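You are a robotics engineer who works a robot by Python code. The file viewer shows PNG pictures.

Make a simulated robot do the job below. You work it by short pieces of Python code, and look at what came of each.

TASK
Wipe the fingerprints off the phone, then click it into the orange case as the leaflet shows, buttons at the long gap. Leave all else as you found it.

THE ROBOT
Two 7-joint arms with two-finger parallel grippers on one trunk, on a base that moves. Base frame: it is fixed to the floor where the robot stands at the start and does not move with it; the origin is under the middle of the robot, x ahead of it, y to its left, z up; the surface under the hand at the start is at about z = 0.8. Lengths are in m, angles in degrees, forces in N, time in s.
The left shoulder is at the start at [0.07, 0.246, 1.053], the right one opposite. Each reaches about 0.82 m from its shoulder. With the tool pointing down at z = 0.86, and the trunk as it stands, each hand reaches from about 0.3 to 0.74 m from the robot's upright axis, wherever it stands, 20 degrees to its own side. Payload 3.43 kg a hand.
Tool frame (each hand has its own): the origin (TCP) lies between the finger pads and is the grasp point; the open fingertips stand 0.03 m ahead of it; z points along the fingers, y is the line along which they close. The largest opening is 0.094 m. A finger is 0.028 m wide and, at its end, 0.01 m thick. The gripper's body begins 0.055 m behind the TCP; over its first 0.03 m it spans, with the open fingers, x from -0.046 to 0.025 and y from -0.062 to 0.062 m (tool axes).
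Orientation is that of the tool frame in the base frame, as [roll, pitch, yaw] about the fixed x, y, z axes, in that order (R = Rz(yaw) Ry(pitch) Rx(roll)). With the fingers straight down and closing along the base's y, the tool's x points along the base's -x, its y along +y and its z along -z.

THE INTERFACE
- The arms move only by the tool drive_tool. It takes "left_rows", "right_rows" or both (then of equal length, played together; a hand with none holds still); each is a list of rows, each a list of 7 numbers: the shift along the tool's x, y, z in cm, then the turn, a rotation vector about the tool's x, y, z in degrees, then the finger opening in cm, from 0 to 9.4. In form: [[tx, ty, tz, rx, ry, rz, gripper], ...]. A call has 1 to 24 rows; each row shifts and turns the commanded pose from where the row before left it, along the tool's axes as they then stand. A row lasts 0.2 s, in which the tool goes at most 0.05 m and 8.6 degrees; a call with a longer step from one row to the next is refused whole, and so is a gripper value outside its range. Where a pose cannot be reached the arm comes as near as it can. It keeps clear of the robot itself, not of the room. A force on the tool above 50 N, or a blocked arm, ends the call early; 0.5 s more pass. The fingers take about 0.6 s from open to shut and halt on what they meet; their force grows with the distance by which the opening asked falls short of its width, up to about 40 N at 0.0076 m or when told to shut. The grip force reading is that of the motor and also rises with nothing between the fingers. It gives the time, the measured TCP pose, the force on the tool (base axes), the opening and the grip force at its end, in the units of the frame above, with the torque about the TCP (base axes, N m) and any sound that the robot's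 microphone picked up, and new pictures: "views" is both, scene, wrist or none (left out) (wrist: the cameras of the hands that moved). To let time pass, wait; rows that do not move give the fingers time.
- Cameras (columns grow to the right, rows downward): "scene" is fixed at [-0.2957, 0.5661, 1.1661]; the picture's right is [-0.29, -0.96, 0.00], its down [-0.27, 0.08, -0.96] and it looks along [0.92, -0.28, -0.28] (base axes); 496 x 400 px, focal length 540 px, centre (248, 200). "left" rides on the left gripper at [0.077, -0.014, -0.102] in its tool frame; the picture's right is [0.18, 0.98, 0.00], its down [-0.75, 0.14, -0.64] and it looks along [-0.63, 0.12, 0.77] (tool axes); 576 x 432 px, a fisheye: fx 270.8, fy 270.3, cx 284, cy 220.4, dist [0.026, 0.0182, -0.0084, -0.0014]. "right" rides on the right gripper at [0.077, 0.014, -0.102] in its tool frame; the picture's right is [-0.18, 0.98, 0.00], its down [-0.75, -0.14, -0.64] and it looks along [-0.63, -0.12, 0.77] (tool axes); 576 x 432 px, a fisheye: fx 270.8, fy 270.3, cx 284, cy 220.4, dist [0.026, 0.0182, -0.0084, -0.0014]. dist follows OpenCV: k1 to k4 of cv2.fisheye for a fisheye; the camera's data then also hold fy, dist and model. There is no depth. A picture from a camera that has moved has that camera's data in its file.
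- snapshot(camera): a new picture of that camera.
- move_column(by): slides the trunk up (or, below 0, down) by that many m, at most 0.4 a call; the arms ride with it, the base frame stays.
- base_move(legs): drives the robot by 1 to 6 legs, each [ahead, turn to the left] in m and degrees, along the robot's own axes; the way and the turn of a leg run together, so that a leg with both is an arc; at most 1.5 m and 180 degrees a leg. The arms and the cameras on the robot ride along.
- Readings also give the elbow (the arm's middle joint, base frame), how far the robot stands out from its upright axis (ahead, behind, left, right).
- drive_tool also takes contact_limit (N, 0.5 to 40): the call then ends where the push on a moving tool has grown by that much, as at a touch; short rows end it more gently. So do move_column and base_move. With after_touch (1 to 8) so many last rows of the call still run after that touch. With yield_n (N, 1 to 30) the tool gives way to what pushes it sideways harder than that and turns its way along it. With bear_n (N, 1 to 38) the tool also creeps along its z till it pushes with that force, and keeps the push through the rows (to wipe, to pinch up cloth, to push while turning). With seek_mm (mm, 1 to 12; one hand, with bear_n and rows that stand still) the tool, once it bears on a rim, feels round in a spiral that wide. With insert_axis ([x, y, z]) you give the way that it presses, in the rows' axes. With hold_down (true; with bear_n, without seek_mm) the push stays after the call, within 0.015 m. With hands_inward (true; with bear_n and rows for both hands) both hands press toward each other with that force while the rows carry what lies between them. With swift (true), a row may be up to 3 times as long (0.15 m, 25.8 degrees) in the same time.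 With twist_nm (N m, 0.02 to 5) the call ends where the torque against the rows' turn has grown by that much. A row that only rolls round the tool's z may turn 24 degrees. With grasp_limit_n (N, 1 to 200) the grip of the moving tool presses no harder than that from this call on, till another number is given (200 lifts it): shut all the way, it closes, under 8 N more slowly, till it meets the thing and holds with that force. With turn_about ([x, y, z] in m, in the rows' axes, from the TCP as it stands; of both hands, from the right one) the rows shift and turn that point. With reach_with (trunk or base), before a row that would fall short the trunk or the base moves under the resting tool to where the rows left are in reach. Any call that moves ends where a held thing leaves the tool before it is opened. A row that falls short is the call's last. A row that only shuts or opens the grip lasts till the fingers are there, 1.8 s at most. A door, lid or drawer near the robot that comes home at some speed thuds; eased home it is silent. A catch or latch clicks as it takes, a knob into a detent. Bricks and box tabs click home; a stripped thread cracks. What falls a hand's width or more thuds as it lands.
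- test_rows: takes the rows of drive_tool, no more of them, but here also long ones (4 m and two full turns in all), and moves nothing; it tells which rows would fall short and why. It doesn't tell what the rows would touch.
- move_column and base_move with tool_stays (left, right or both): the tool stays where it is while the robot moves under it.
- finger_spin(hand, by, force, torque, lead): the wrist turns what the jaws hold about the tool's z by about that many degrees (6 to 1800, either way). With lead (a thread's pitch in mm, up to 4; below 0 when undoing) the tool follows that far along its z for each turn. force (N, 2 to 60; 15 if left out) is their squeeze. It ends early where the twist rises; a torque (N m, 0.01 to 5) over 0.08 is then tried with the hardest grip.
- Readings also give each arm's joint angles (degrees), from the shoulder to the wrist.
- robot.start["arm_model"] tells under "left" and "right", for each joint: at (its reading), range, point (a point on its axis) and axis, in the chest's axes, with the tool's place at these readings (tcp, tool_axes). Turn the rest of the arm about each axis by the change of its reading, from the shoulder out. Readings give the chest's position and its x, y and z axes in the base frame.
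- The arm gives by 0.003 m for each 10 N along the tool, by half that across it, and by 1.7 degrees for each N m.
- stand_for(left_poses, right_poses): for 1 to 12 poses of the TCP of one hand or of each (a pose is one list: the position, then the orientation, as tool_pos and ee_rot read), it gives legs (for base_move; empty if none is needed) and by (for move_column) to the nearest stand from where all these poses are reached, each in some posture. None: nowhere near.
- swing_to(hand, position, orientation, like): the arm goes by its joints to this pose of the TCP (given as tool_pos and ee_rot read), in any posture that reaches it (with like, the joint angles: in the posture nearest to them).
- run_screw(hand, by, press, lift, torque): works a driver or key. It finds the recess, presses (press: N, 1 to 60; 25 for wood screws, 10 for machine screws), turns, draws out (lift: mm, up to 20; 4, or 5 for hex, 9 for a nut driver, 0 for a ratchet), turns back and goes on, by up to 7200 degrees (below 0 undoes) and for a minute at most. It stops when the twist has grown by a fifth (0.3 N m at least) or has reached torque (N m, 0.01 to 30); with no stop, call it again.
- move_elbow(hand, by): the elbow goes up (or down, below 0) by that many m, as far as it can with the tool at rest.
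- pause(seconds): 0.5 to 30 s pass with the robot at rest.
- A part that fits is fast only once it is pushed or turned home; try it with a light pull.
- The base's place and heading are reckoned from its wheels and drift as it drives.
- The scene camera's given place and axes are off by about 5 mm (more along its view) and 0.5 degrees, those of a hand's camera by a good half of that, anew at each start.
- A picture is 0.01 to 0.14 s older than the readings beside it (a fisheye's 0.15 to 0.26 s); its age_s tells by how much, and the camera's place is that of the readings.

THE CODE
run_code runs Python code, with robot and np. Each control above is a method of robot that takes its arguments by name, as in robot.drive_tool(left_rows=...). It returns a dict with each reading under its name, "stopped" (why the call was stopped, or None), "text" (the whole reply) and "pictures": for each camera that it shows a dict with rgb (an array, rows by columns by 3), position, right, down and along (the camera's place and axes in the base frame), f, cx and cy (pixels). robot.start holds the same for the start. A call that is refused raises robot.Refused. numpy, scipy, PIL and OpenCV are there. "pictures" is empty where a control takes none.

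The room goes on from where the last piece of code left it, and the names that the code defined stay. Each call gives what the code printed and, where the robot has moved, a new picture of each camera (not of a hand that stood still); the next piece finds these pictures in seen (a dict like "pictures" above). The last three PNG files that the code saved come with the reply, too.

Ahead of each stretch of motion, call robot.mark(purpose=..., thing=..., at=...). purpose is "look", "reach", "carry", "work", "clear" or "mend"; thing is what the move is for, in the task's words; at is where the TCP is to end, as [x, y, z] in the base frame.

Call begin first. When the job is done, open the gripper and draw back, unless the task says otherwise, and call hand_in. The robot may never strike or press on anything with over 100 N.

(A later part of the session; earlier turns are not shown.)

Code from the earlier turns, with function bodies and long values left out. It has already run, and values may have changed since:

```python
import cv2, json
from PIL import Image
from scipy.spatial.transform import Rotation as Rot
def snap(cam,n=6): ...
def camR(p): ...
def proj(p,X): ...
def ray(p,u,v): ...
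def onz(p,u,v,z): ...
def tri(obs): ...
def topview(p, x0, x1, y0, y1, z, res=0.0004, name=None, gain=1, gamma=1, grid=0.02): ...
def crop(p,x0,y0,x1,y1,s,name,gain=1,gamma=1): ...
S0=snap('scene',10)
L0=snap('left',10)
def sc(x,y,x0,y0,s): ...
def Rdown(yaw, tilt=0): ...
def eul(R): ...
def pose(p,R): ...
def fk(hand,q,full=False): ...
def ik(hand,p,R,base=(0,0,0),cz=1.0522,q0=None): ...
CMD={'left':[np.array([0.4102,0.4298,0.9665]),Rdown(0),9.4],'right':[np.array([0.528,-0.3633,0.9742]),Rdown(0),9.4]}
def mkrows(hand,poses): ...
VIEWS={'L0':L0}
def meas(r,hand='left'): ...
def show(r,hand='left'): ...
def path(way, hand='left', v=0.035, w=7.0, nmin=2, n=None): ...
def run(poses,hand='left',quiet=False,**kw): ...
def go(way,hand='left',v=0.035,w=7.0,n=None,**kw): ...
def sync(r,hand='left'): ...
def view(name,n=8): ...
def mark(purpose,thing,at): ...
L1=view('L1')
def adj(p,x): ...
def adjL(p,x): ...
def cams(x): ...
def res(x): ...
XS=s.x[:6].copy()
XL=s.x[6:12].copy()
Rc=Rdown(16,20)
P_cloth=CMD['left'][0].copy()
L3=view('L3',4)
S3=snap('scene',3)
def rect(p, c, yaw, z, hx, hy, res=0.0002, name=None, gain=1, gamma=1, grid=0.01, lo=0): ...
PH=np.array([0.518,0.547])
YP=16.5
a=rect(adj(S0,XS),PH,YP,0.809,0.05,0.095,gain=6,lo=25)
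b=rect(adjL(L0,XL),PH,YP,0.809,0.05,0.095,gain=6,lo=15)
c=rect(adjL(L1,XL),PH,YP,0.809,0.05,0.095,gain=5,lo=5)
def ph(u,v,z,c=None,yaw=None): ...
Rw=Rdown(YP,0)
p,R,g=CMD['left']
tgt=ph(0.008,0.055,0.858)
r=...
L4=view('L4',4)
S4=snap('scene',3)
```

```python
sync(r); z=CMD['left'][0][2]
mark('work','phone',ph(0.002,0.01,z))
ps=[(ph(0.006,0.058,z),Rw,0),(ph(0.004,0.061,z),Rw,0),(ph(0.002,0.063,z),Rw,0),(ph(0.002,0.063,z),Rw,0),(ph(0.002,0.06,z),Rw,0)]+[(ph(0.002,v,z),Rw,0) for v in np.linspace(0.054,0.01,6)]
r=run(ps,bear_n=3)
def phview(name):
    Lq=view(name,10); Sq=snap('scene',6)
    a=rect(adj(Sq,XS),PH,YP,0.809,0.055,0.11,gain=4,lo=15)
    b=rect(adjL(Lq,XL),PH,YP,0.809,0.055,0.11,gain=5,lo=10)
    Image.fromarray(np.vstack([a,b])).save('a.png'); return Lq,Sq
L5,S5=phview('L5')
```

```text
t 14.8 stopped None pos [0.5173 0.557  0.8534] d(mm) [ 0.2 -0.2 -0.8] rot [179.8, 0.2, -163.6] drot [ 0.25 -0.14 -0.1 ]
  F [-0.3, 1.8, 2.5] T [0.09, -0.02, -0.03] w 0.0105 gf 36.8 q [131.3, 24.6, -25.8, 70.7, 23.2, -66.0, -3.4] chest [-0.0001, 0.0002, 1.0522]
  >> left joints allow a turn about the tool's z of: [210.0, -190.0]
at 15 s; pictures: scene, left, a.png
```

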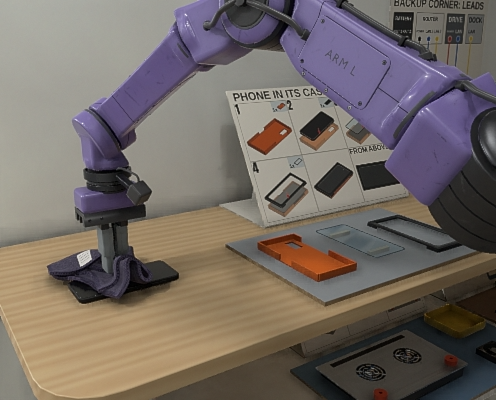

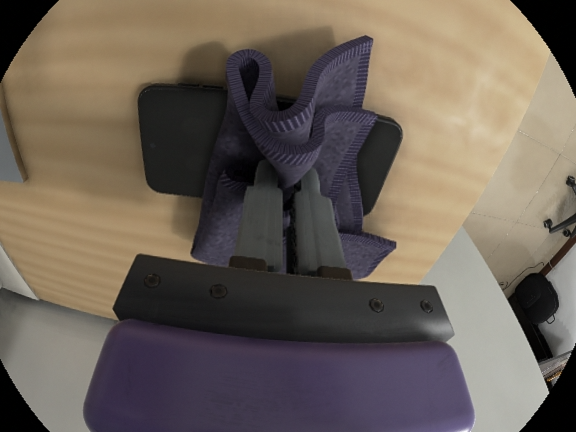

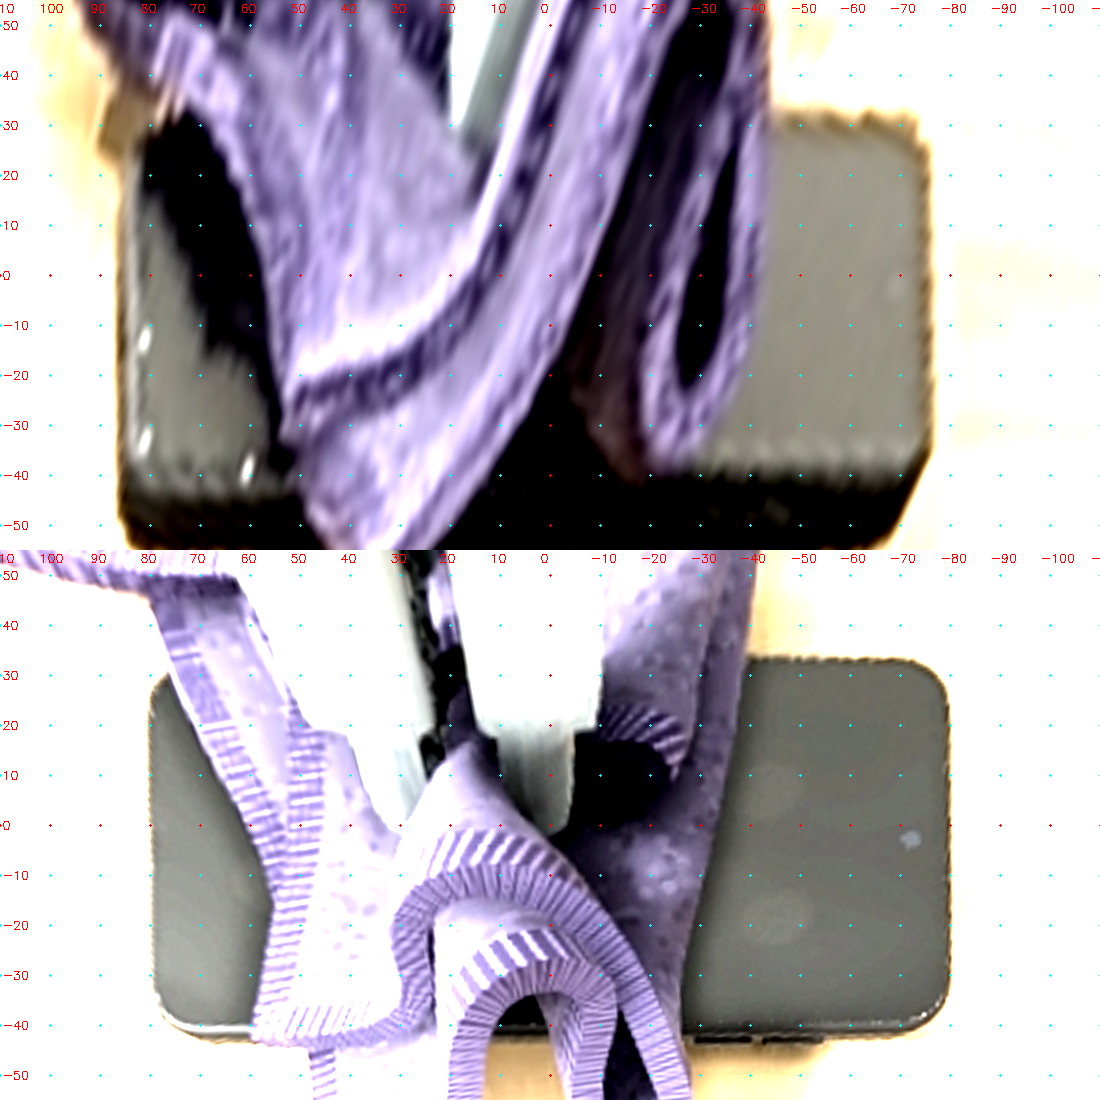

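```python
def lanes(pts,step=0.013):
    pts=np.array(pts,float)/1000; out=[]
    for a,b in zip(pts[:-1],pts[1:]):
        n=max(1,int(np.ceil(np.linalg.norm(b-a)/step)))
        out+= [a+(b-a)*k/n for k in range(1,n+1)]
    return out
def wipe(pts,f=3,step=0.013):
    z=CMD['left'][0][2]; uv=lanes(pts,step)
    ps=[(ph(u,v,z),Rw,0) for u,v in uv]
    mark('work','phone',ps[-1][0])
    for i in range(0,len(ps),24):
        r=run(ps[i:i+24],bear_n=f)
        if r['stopped']: break
    CMD['left'][0][2]=r['left_tool_pos'][2]
    return r
r=wipe([(2,10),(2,-48),(-4,-54),(-10,-48),(-10,60),(-16,66)])
r=wipe([(-16,66),(-22,60),(-22,-48),(-22,-55)])
L6,S6=phview('L6')
```

```text
t 18.8 stopped None pos [0.4836 0.6037 0.8537] d(mm) [-0.3 -2.  -0.5] rot [-179.9, 0.3, -163.7] drot [-0.01 -0.32 -0.2 ]
  F [0.2, -0.6, 2.4] T [0.01, -0.12, -0.06] w 0.0106 gf 36.8 q [133.6, 30.8, -28.6, 69.4, 21.0, -66.5, -8.2] chest [-0.0001, 0.0002, 1.0522]
  >> left joints allow a turn about the tool's z of: [200.0, -190.0]
t 21.4 stopped None pos [0.5116 0.4889 0.8527] d(mm) [-0.9  0.9 -1. ] rot [179.8, 0.2, -163.7] drot [ 0.25 -0.14 -0.2 ]
  F [-0.1, 1.7, 2.9] T [0.1, -0.03, -0.02] w 0.0106 gf 36.9 q [136.9, 17.0, -23.8, 84.2, 21.4, -58.6, -0.4] chest [-0.0001, 0.0003, 1.0522]
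  >> left joints allow a turn about the tool's z of: [220.0, -190.0]
at 22 s; pictures: scene, left, a.png
```

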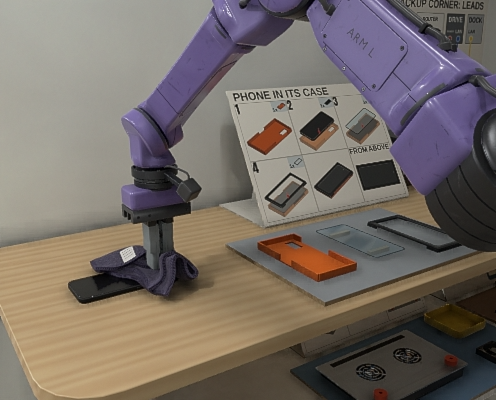

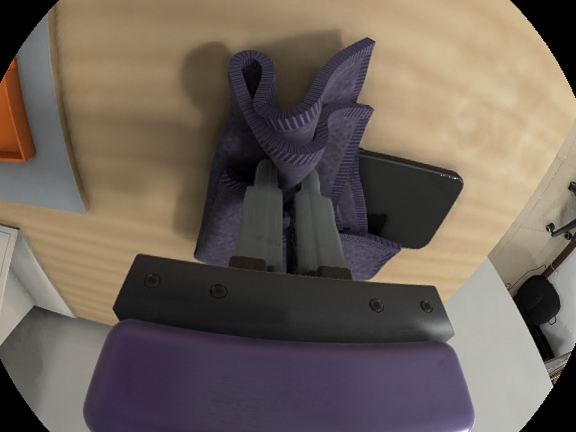

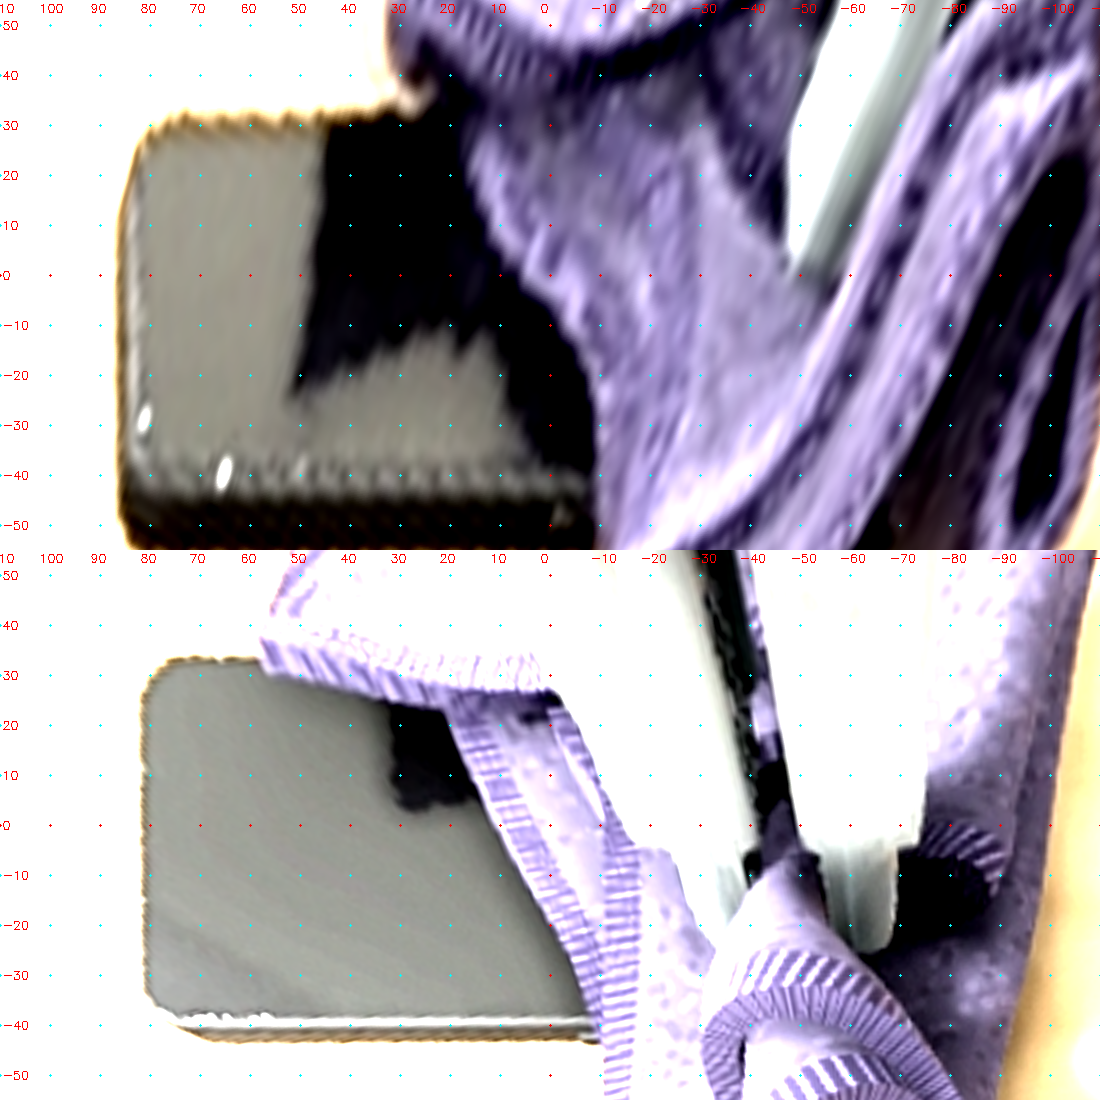

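```python
def hp(p,x,adjf,k=25):
    q=adjf(p,x); a=np.array([np.cos(np.radians(YP)),np.sin(np.radians(YP)),0]); b=np.array([-a[1],a[0],0])
    U,V=np.meshgrid(np.arange(0.045,-0.045,-0.0002),np.arange(0.095,-0.095,-0.0002),indexing='ij')
    uv=proj(q,np.r_[PH,0.809]+U[...,None]*a+V[...,None]*b).astype(np.float32)
    g=cv2.remap(p['avg'].mean(2).astype(np.float32),uv[...,0],uv[...,1],cv2.INTER_CUBIC)
    bg=cv2.medianBlur(np.clip(g*3,0,255).astype(np.uint8),121).astype(np.float32)/3
    return np.clip(128+(cv2.GaussianBlur(g,(0,0),2)-bg)*k,0,255).astype(np.uint8)
L6=view('L6',40)
Image.fromarray(np.vstack([hp(L0,XL,adjL),hp(L4,XL,adjL),hp(L6,XL,adjL)])).save('a.png')
```

```text
at 22 s; pictures: a.png
```

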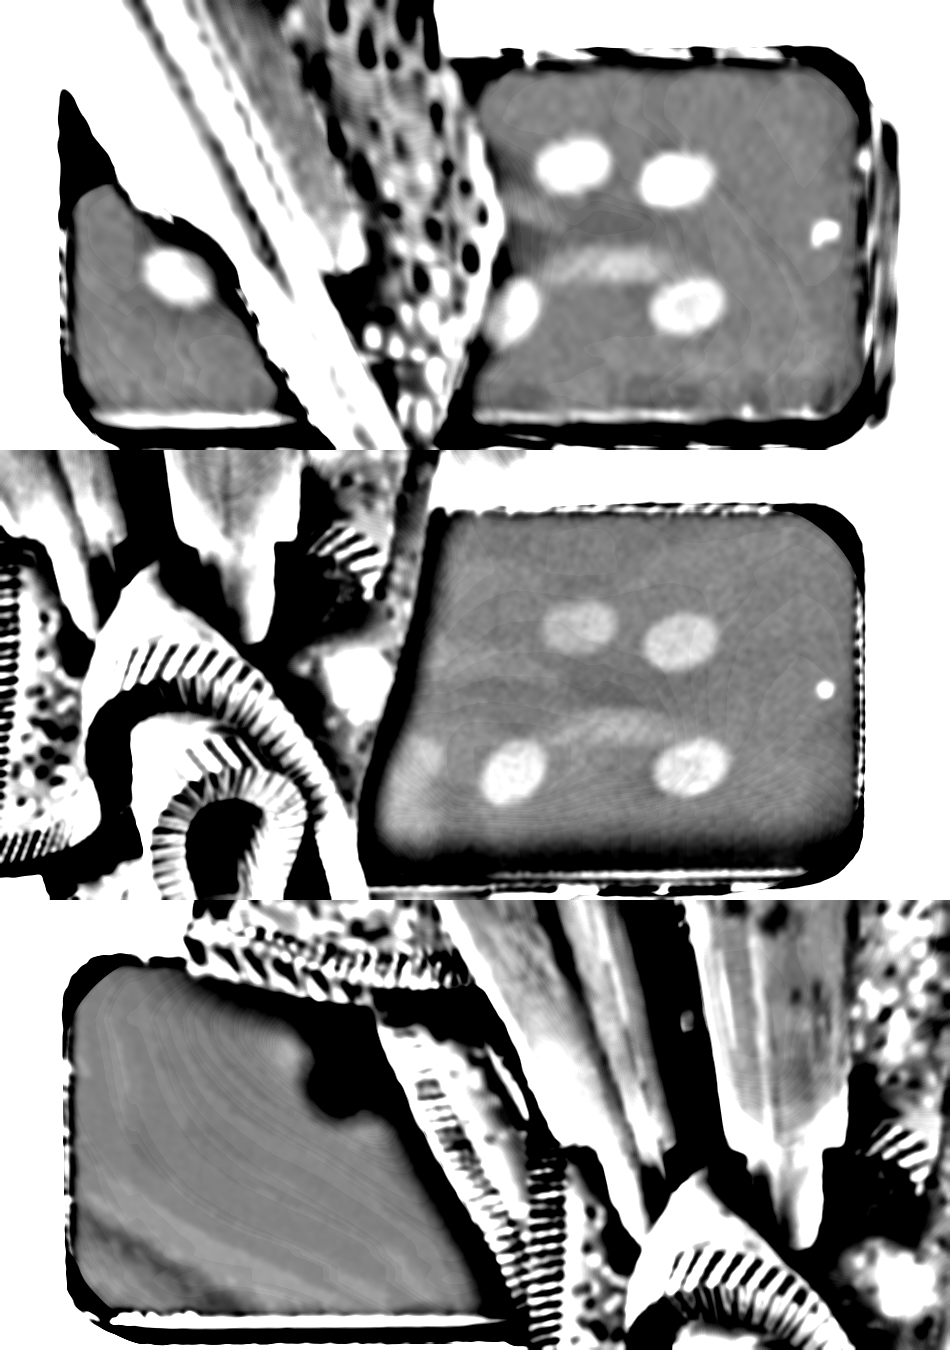

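```python
r=wipe([(-22,-55),(-26,-48),(-26,20),(-20,62)])
L7,S7=phview('L7'); L7=view('L7',40)
Image.fromarray(np.vstack([hp(L4,XL,adjL),hp(L7,XL,adjL),hp(S7,XS,adj)])).save('b.png')
```

```text
t 24.2 stopped None pos [0.4806 0.6009 0.8533] d(mm) [-0.6  0.1  0.6] rot [-179.9, 0.1, -163.8] drot [-0.07 -0.12 -0.3 ]
  F [-0.4, -2.2, 2.9] T [-0.03, -0.06, -0.04] w 0.0106 gf 37.2 q [134.7, 30.6, -28.5, 71.2, 19.7, -65.6, -7.8] chest [-0.0001, -0.0, 1.0523]
  >> left joints allow a turn about the tool's z of: [200.0, -200.0]
at 24 s; pictures: scene, left, a.png, b.png
```

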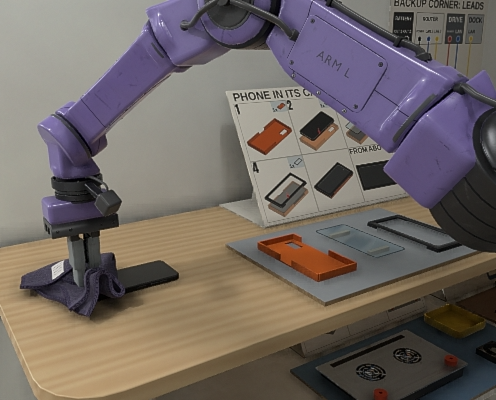

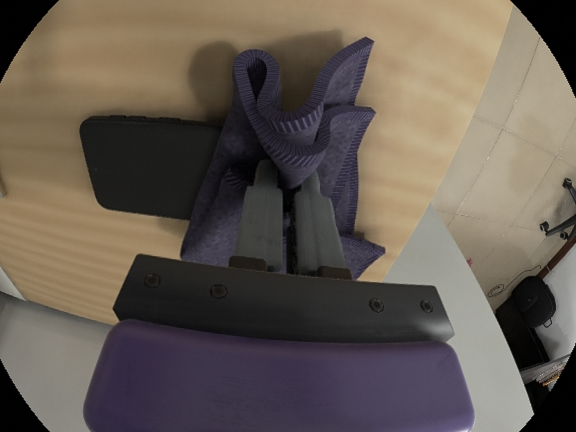

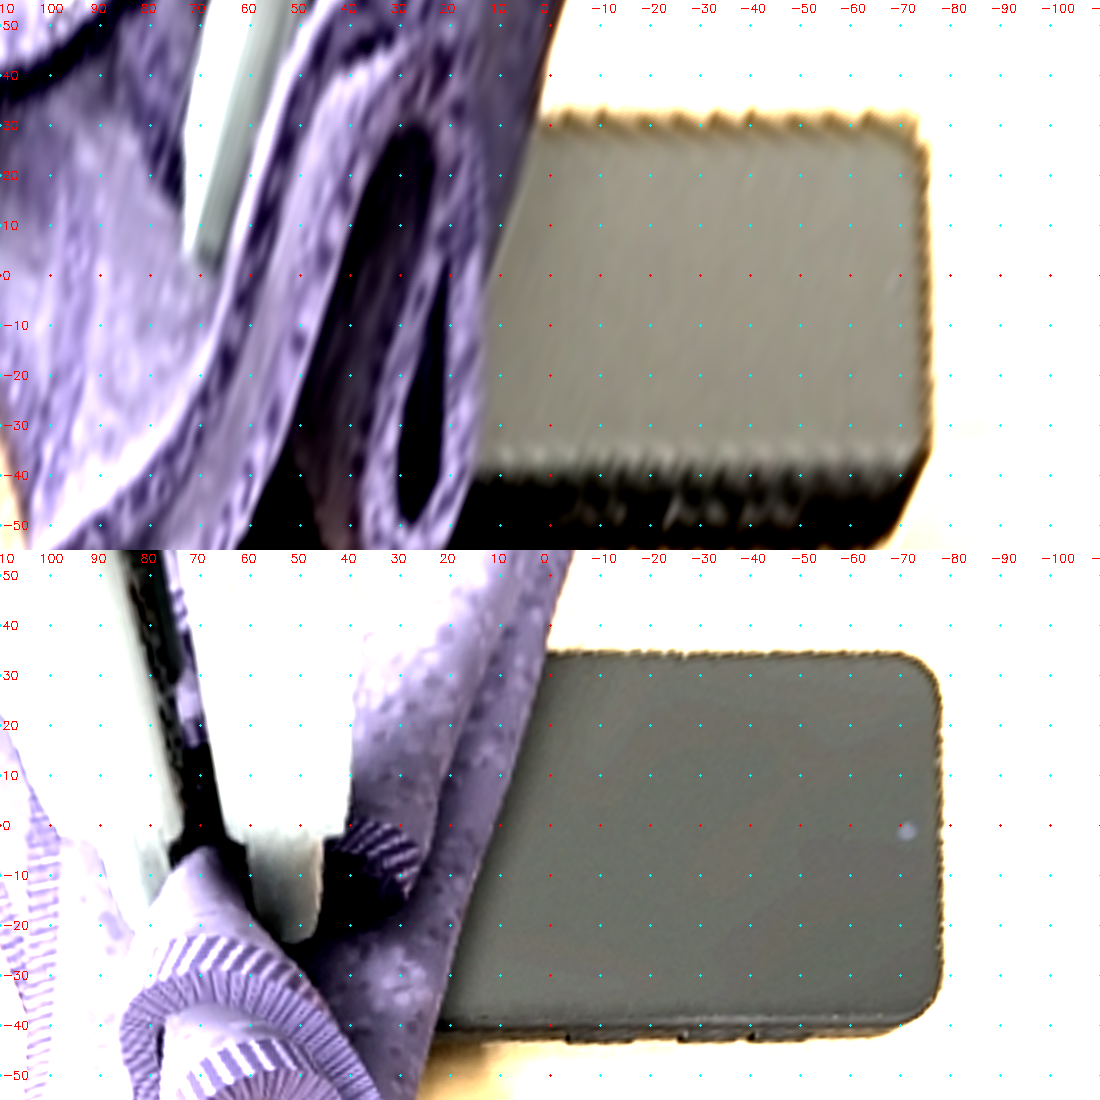

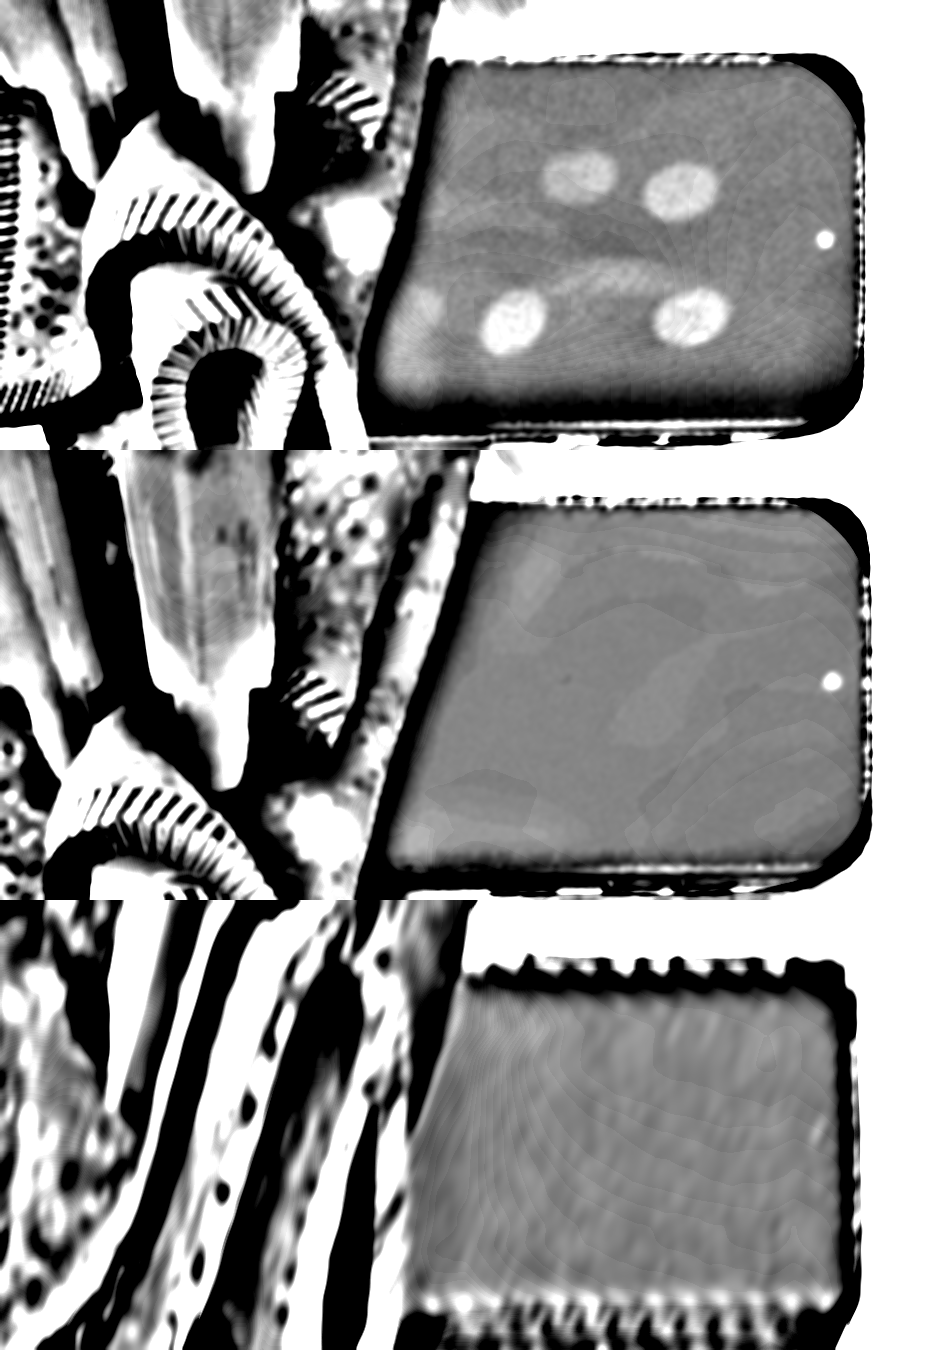

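```python
p=CMD['left'][0]; tgt=P_cloth+[0,0,0.004]
mark('carry','cloth',tgt)
way=[(p+[0.006,0.001,0.035],Rdown(16.4,3),0),([0.56,0.61,0.902],Rdown(16.2,14),0),(P_cloth+[-0.012,-0.003,0.038],Rc,0),(tgt,Rc,0)]
print(robot.test_rows(left_rows=mkrows('left',path(way,v=0.02)))['text'])
r=go(way,v=0.02)
L8=view('L8',4); S8=snap('scene',20)
crop(L8,130,20,490,320,3,'a.png',gain=1.5,gamma=0.85)
crop(S8,0,190,200,320,5,'b.png',gain=2,gamma=0.85)
Image.fromarray(np.vstack([hp(S3,XS,adj),hp(S8,XS,adj)])).save('c.png')
```

```text
every row is in reach
t 27.4 stopped None pos [0.6434 0.6171 0.8451] d(mm) [0.1 1.  2.3] rot [179.9, 19.7, -163.8] drot [0.01 0.31 0.23]
  F [0.4, -0.3, 1.7] T [0.02, 0.01, 0.0] w 0.0106 gf 37.5 q [102.0, 33.4, -9.5, 24.0, 28.7, -67.4, -3.4] chest [-0.0002, 0.0003, 1.0523]
  >> left joints allow a turn about the tool's z of: [170.0, -180.0]
at 27 s; pictures: scene, left, a.png, b.png, c.png
```

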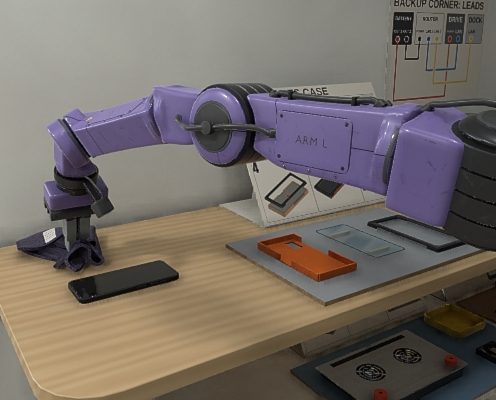

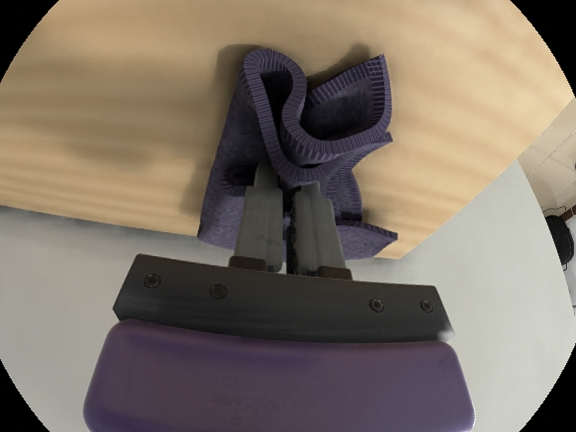

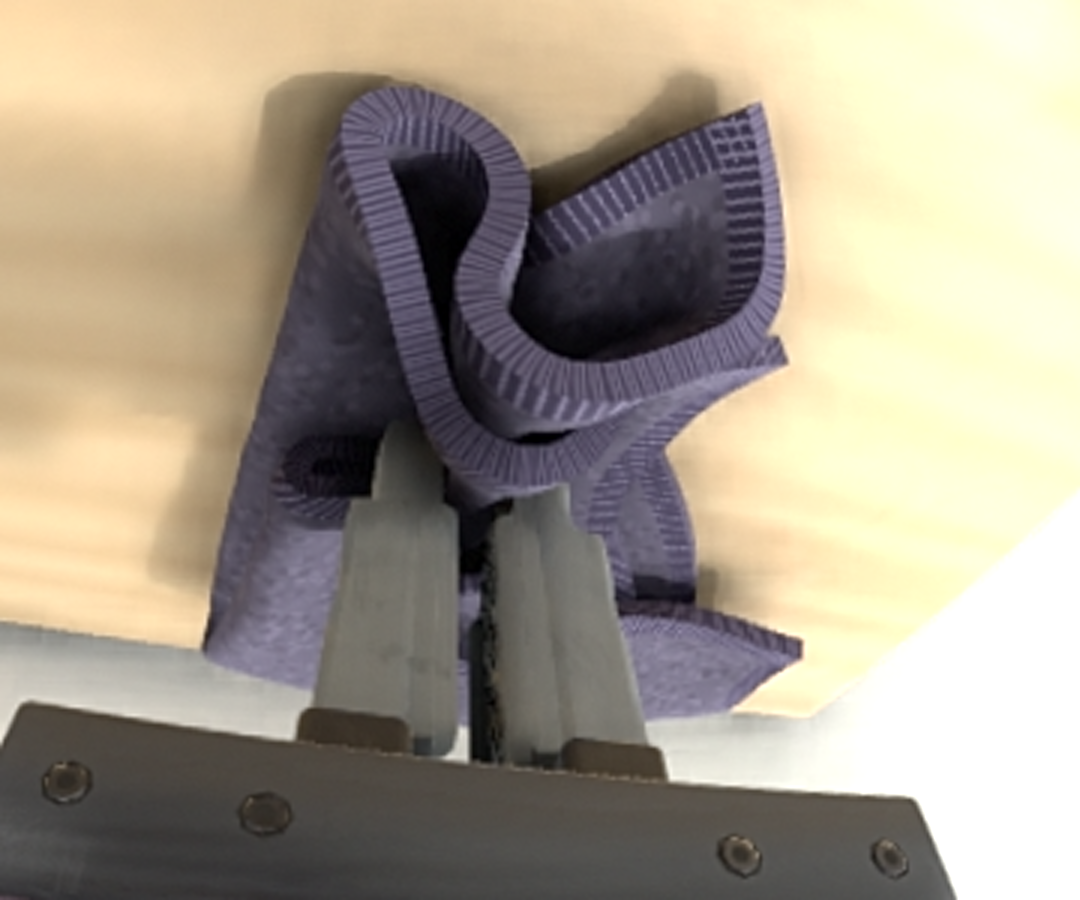

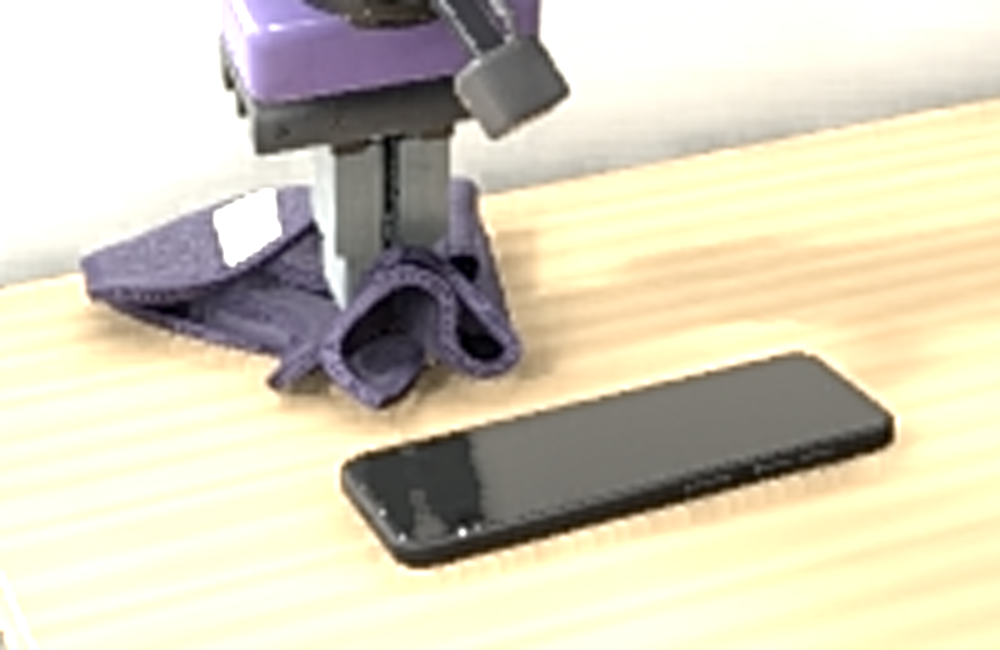

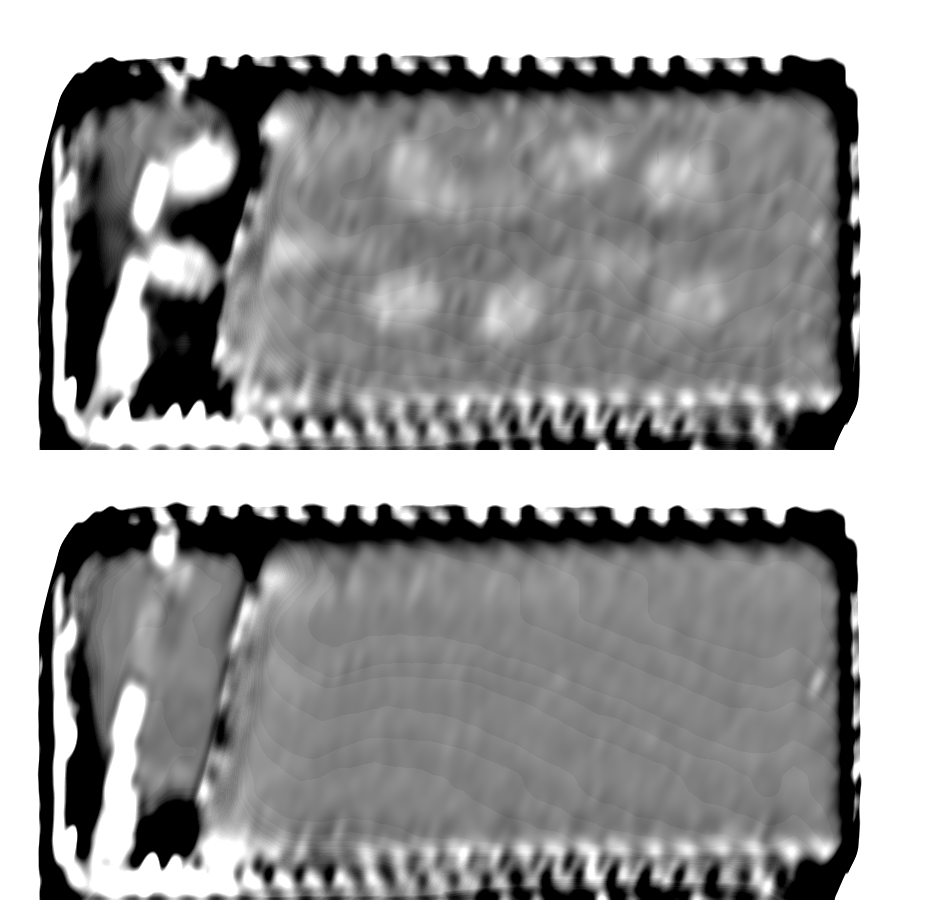

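```python
p,R,g=CMD['left']
up=p-Rc[:,2]*0.05
mark('clear','cloth',up)
r=run([(p,R,2.5),(p,R,4.0),(p,R,5.0),(p-Rc[:,2]*0.006,R,5.0),(p-Rc[:,2]*0.018,R,5.0),(p-Rc[:,2]*0.035,R,5.0),(up,R,5.0)])
Rp=Rdown(YP-90)
tgt=ph(-0.002,0.002,0.905)
mark('reach','phone',tgt)
way=[([0.585,0.59,0.925],Rdown(-8,10),7),(tgt,Rp,9.4)]
r=go(way,w=7.5)
L9=view('L9',20); S9=snap('scene',6)
crop(L9,130,20,490,320,3.5,'a.png',gain=1.5,gamma=0.85)
crop(S9,0,190,200,320,5,'b.png',gain=1.5,gamma=0.85)
```

```text
t 29.5 stopped None pos [0.6259 0.611  0.8902] d(mm) [-1.  -0.4  0.4] rot [-179.9, 19.9, -163.8] drot [-0.12  0.07  0.17]
  F [-0.8, 0.5, -0.4] T [0.01, -0.03, 0.02] w 0.0503 gf 0.1 q [118.8, 31.9, -15.5, 42.5, 23.9, -62.1, -5.7] chest [-0.0, 0.0005, 1.0522]
  >> left joints allow a turn about the tool's z of: [180.0, -190.0]
t 32.6 stopped None pos [0.5145 0.5497 0.9033] d(mm) [-1.   1.4 -1.7] rot [-179.8, -0.1, 106.7] drot [0.04 0.22 0.2 ]
  F [0.3, -1.1, 0.2] T [-0.03, 0.03, 0.0] w 0.0927 gf 0.1 q [143.2, 35.6, -12.2, 72.5, -1.2, -73.9, -75.1] chest [0.0001, 0.0006, 1.0525]
  >> left joints allow a turn about the tool's z of: [120.0, -280.0]
at 33 s; pictures: scene, left, a.png, b.png
```

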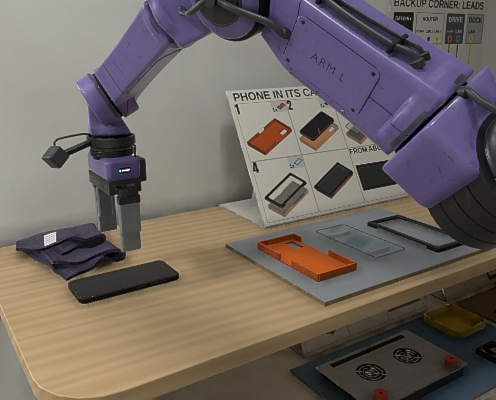

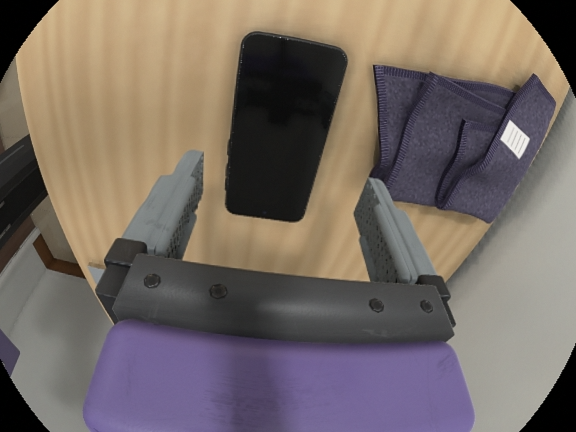

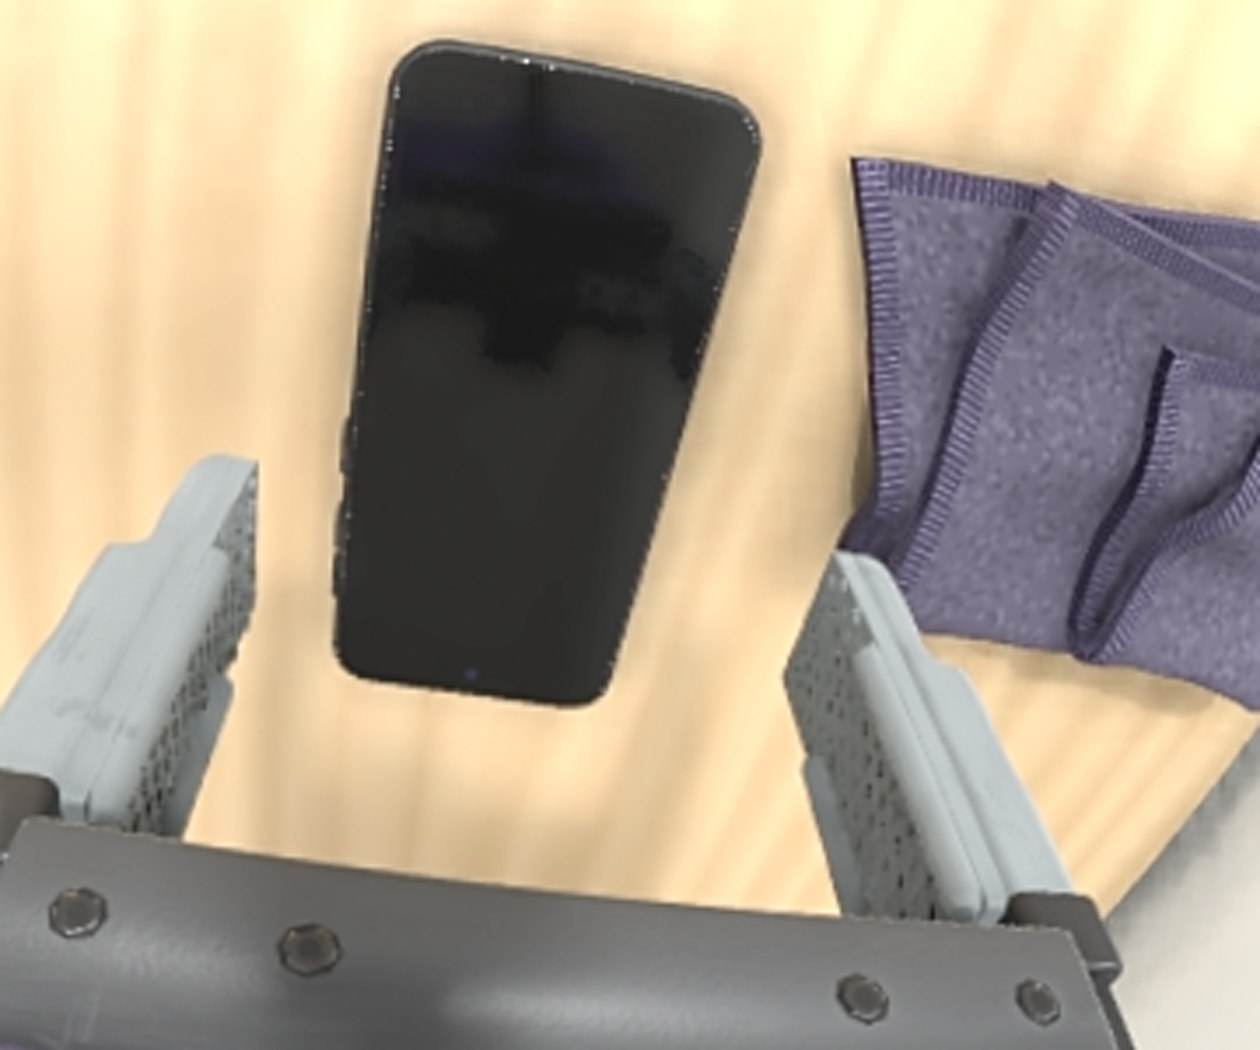

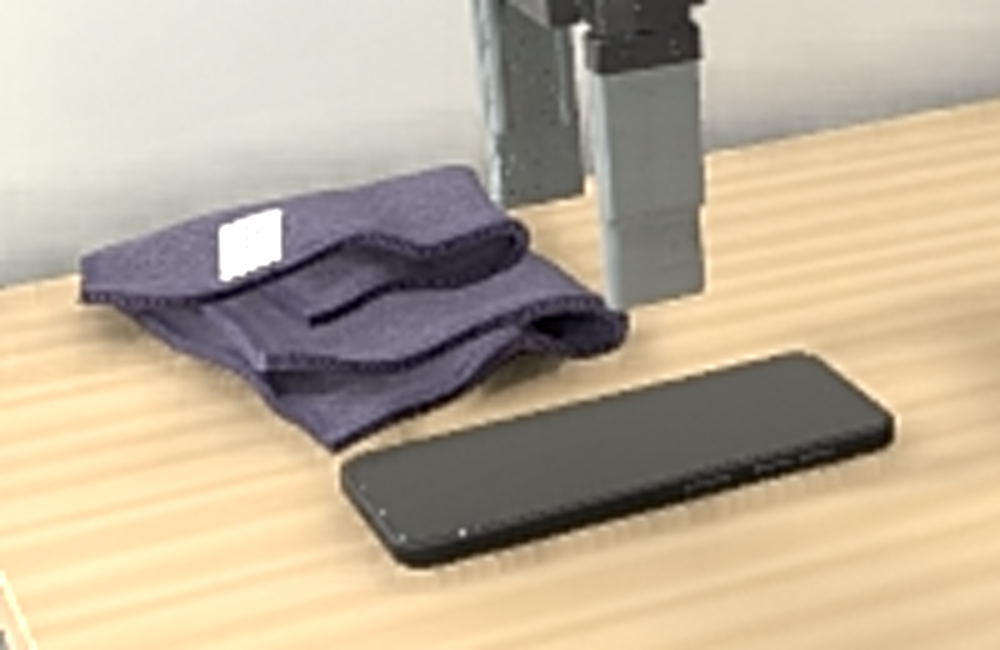

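```python
a=topview(adjL(L1,XL),0.44,0.78,0.45,0.75,0.805,0.0005,gain=1.5)
b=topview(adjL(L9,XL),0.44,0.78,0.45,0.75,0.805,0.0005,gain=1.5)
Image.fromarray(np.hstack([a,b])).save('a.png')
a=crop(S0,0,200,160,300,6,None,gain=1.5); b=crop(S9,0,200,160,300,6,None,gain=1.5)
Image.fromarray(np.vstack([a,b])).save('b.png')
crop(L9,360,50,570,240,6,'c.png',gain=1.5)
```

```text
at 33 s; pictures: a.png, b.png, c.png
```

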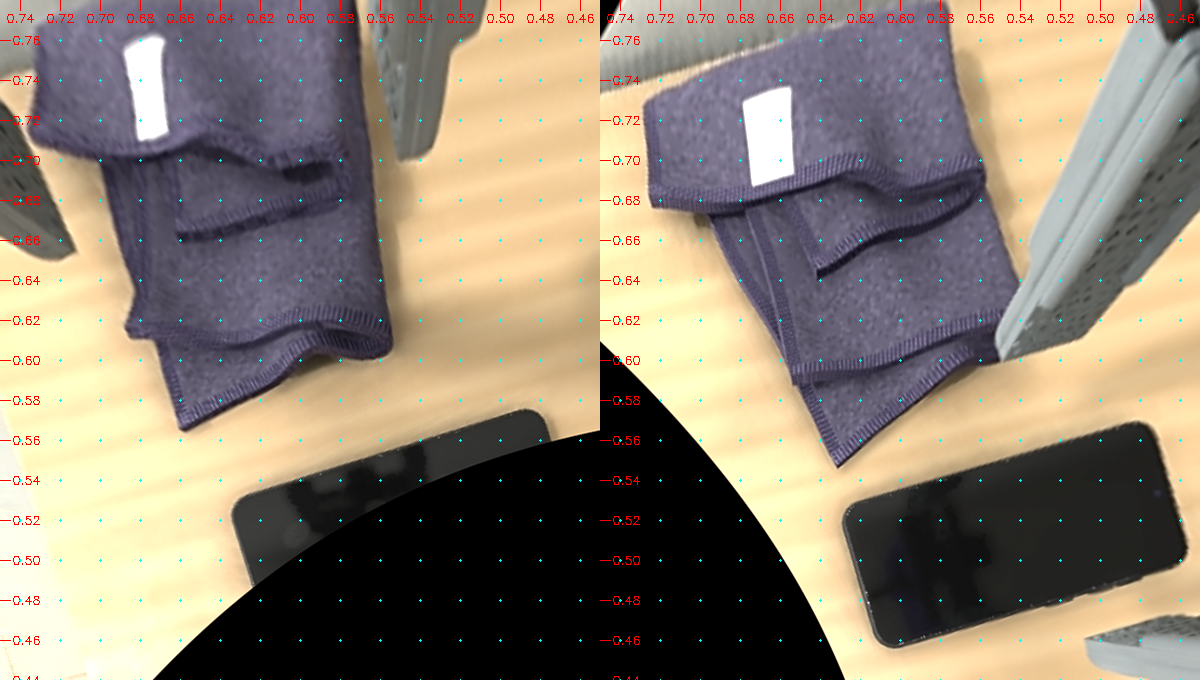

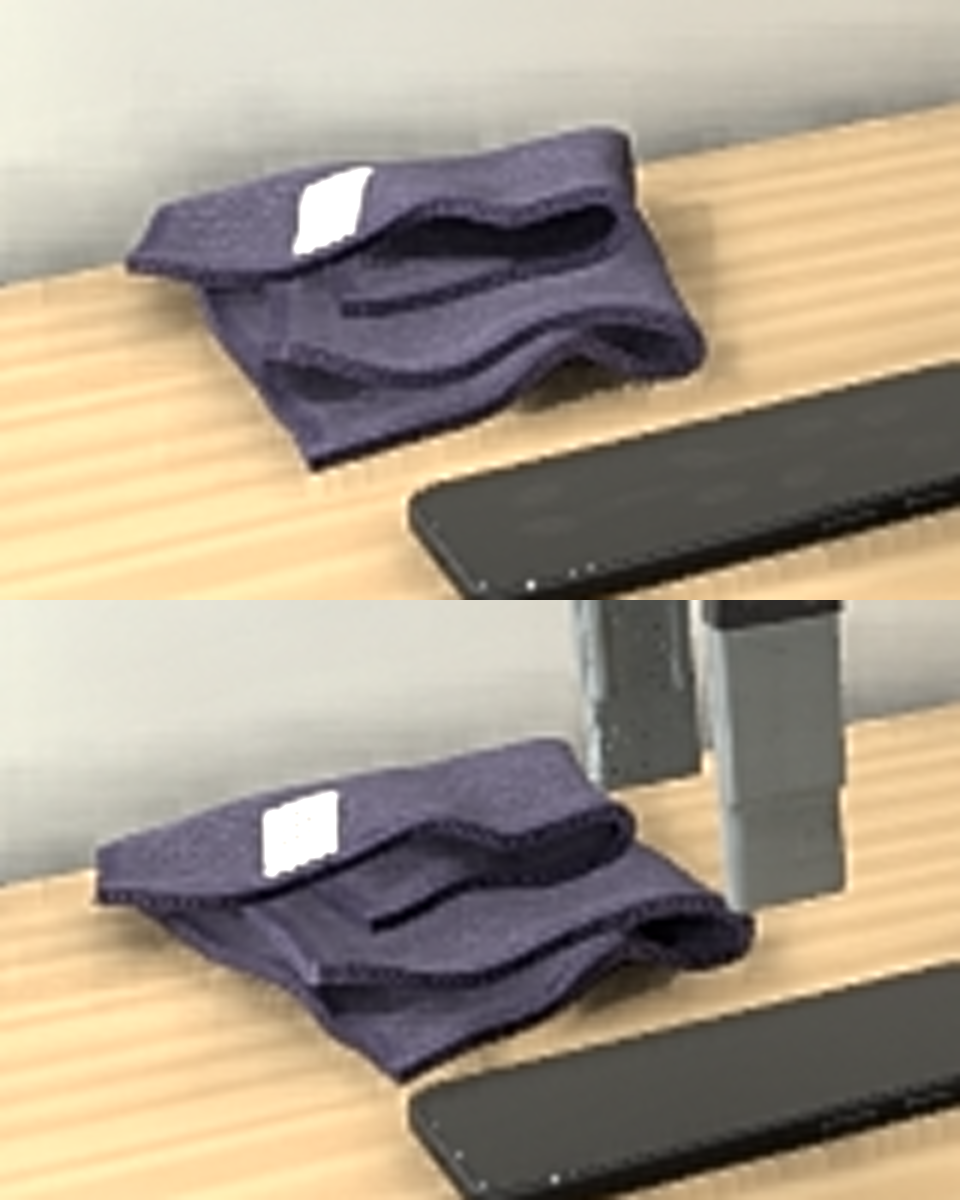

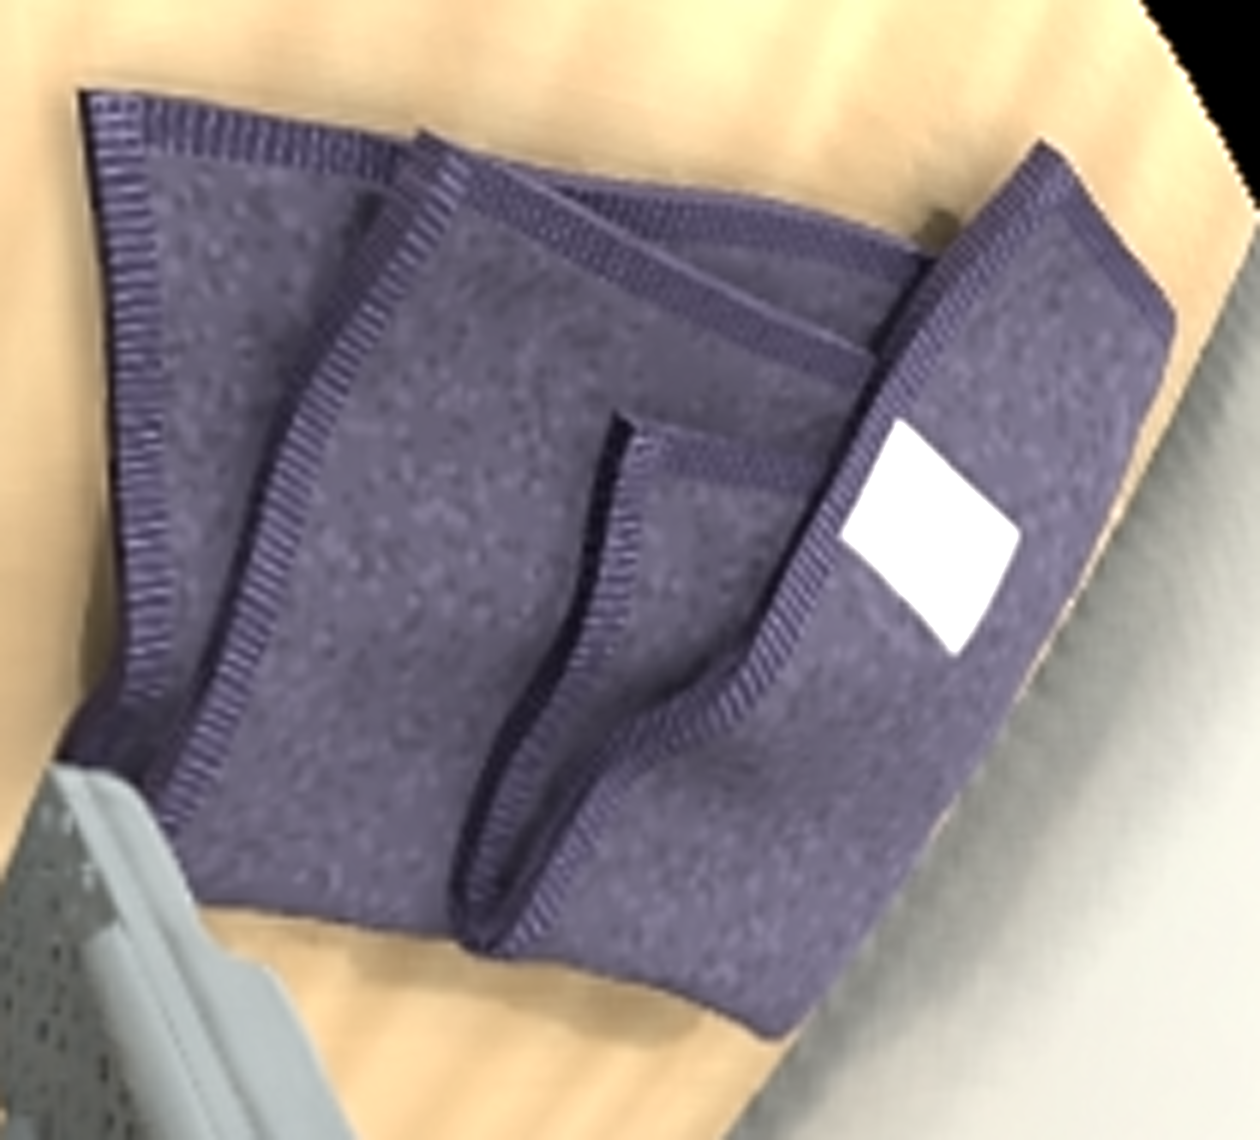

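```python
np.set_printoptions(suppress=True,linewidth=160)
for k,v in VIEWS.items():
    p,R=v['tool']; pc_,Rc_=v['cmd']
    f,Rf=fk('left',v['q']); f=f+[0,0.0003,1.0522]
    print(k,(R.T@(v['position']-p)*1000).round(1),Rot.from_matrix(R.T@camR(v).T).as_rotvec(degrees=True).round(2),'| cmd',(Rc_.T@(v['position']-pc_)*1000).round(1),Rot.from_matrix(Rc_.T@camR(v).T).as_rotvec(degrees=True).round(2),'| fk',(Rf.T@(v['position']-f)*1000).round(1),Rot.from_matrix(Rf.T@camR(v).T).as_rotvec(degrees=True).round(2))
crop(L9,150,135,230,235,12,'a.png',gain=1.3)
crop(L9,340,160,420,260,12,'b.png',gain=1.3)
```

```text
L0 [  79.8  -12.6 -101.3] [-33.2 -27.7  75.9] | cmd [  78.6  -12.9 -102.5] [-33.28 -27.63  75.93] | fk [  78.4  -12.6 -102.8] [-33.25 -27.6   75.96]
L1 [  77.7  -14.4 -102.6] [-33.24 -27.68  75.88] | cmd [  78.   -14.6 -102.5] [-32.92 -27.4   76.05] | fk [  76.7  -14.2 -102.7] [-33.31 -27.7   75.81]
L2 [  78.2  -12.5 -101.7] [-33.3  -27.58  75.92] | cmd [ 79.6 -12.8 -91.9] [-33.31 -27.82  75.74] | fk [  77.6  -13.6 -103.1] [-33.31 -27.53  75.95]
L3 [  77.2  -14.2 -102.7] [-33.32 -27.63  75.77] | cmd [  78.3  -14.1 -101.3] [-33.64 -27.85  76.03] | fk [  77.7  -13.9 -103.8] [-33.36 -27.69  75.9 ]
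L4 [  77.8  -11.9 -102.8] [-33.33 -27.58  75.89] | cmd [ 77.2 -12.4 -98.8] [-33.42 -27.71  76.18] | fk [  77.4  -12.9 -102.4] [-33.29 -27.56  75.85]
L5 [  78.2  -12.3 -102.3] [-33.25 -27.64  76.07] | cmd [  78.4  -12.7 -101.2] [-33.54 -27.71  76.18] | fk [  77.6  -14.1 -103.3] [-33.3  -27.75  75.91]
L6 [  76.5  -13.2 -103.1] [-33.15 -27.6   75.96] | cmd [  77.6  -12.2 -101.8] [-33.42 -27.7   76.17] | fk [  77.1  -13.7 -102.7] [-33.1  -27.59  75.85]
L7 [  77.   -14.4 -102.6] [-33.31 -27.63  75.96] | cmd [  77.8  -13.5 -103.1] [-33.24 -27.88  76.2 ] | fk [  77.1  -14.8 -103.9] [-33.21 -27.59  75.96]
L8 [  77.1  -14.1 -101.4] [-33.26 -27.69  75.91] | cmd [  75.3  -13.7 -103.8] [-33.23 -27.27  75.85] | fk [  76.4  -15.  -103.9] [-33.19 -27.64  75.99]
L9 [  77.2  -14.7 -101.7] [-33.35 -27.47  76.17] | cmd [  78.5  -15.2 -100.2] [-33.15 -27.45  75.94] | fk [  78.   -14.2 -102.6] [-33.12 -27.65  76.01]
at 33 s; pictures: a.png, b.png
```

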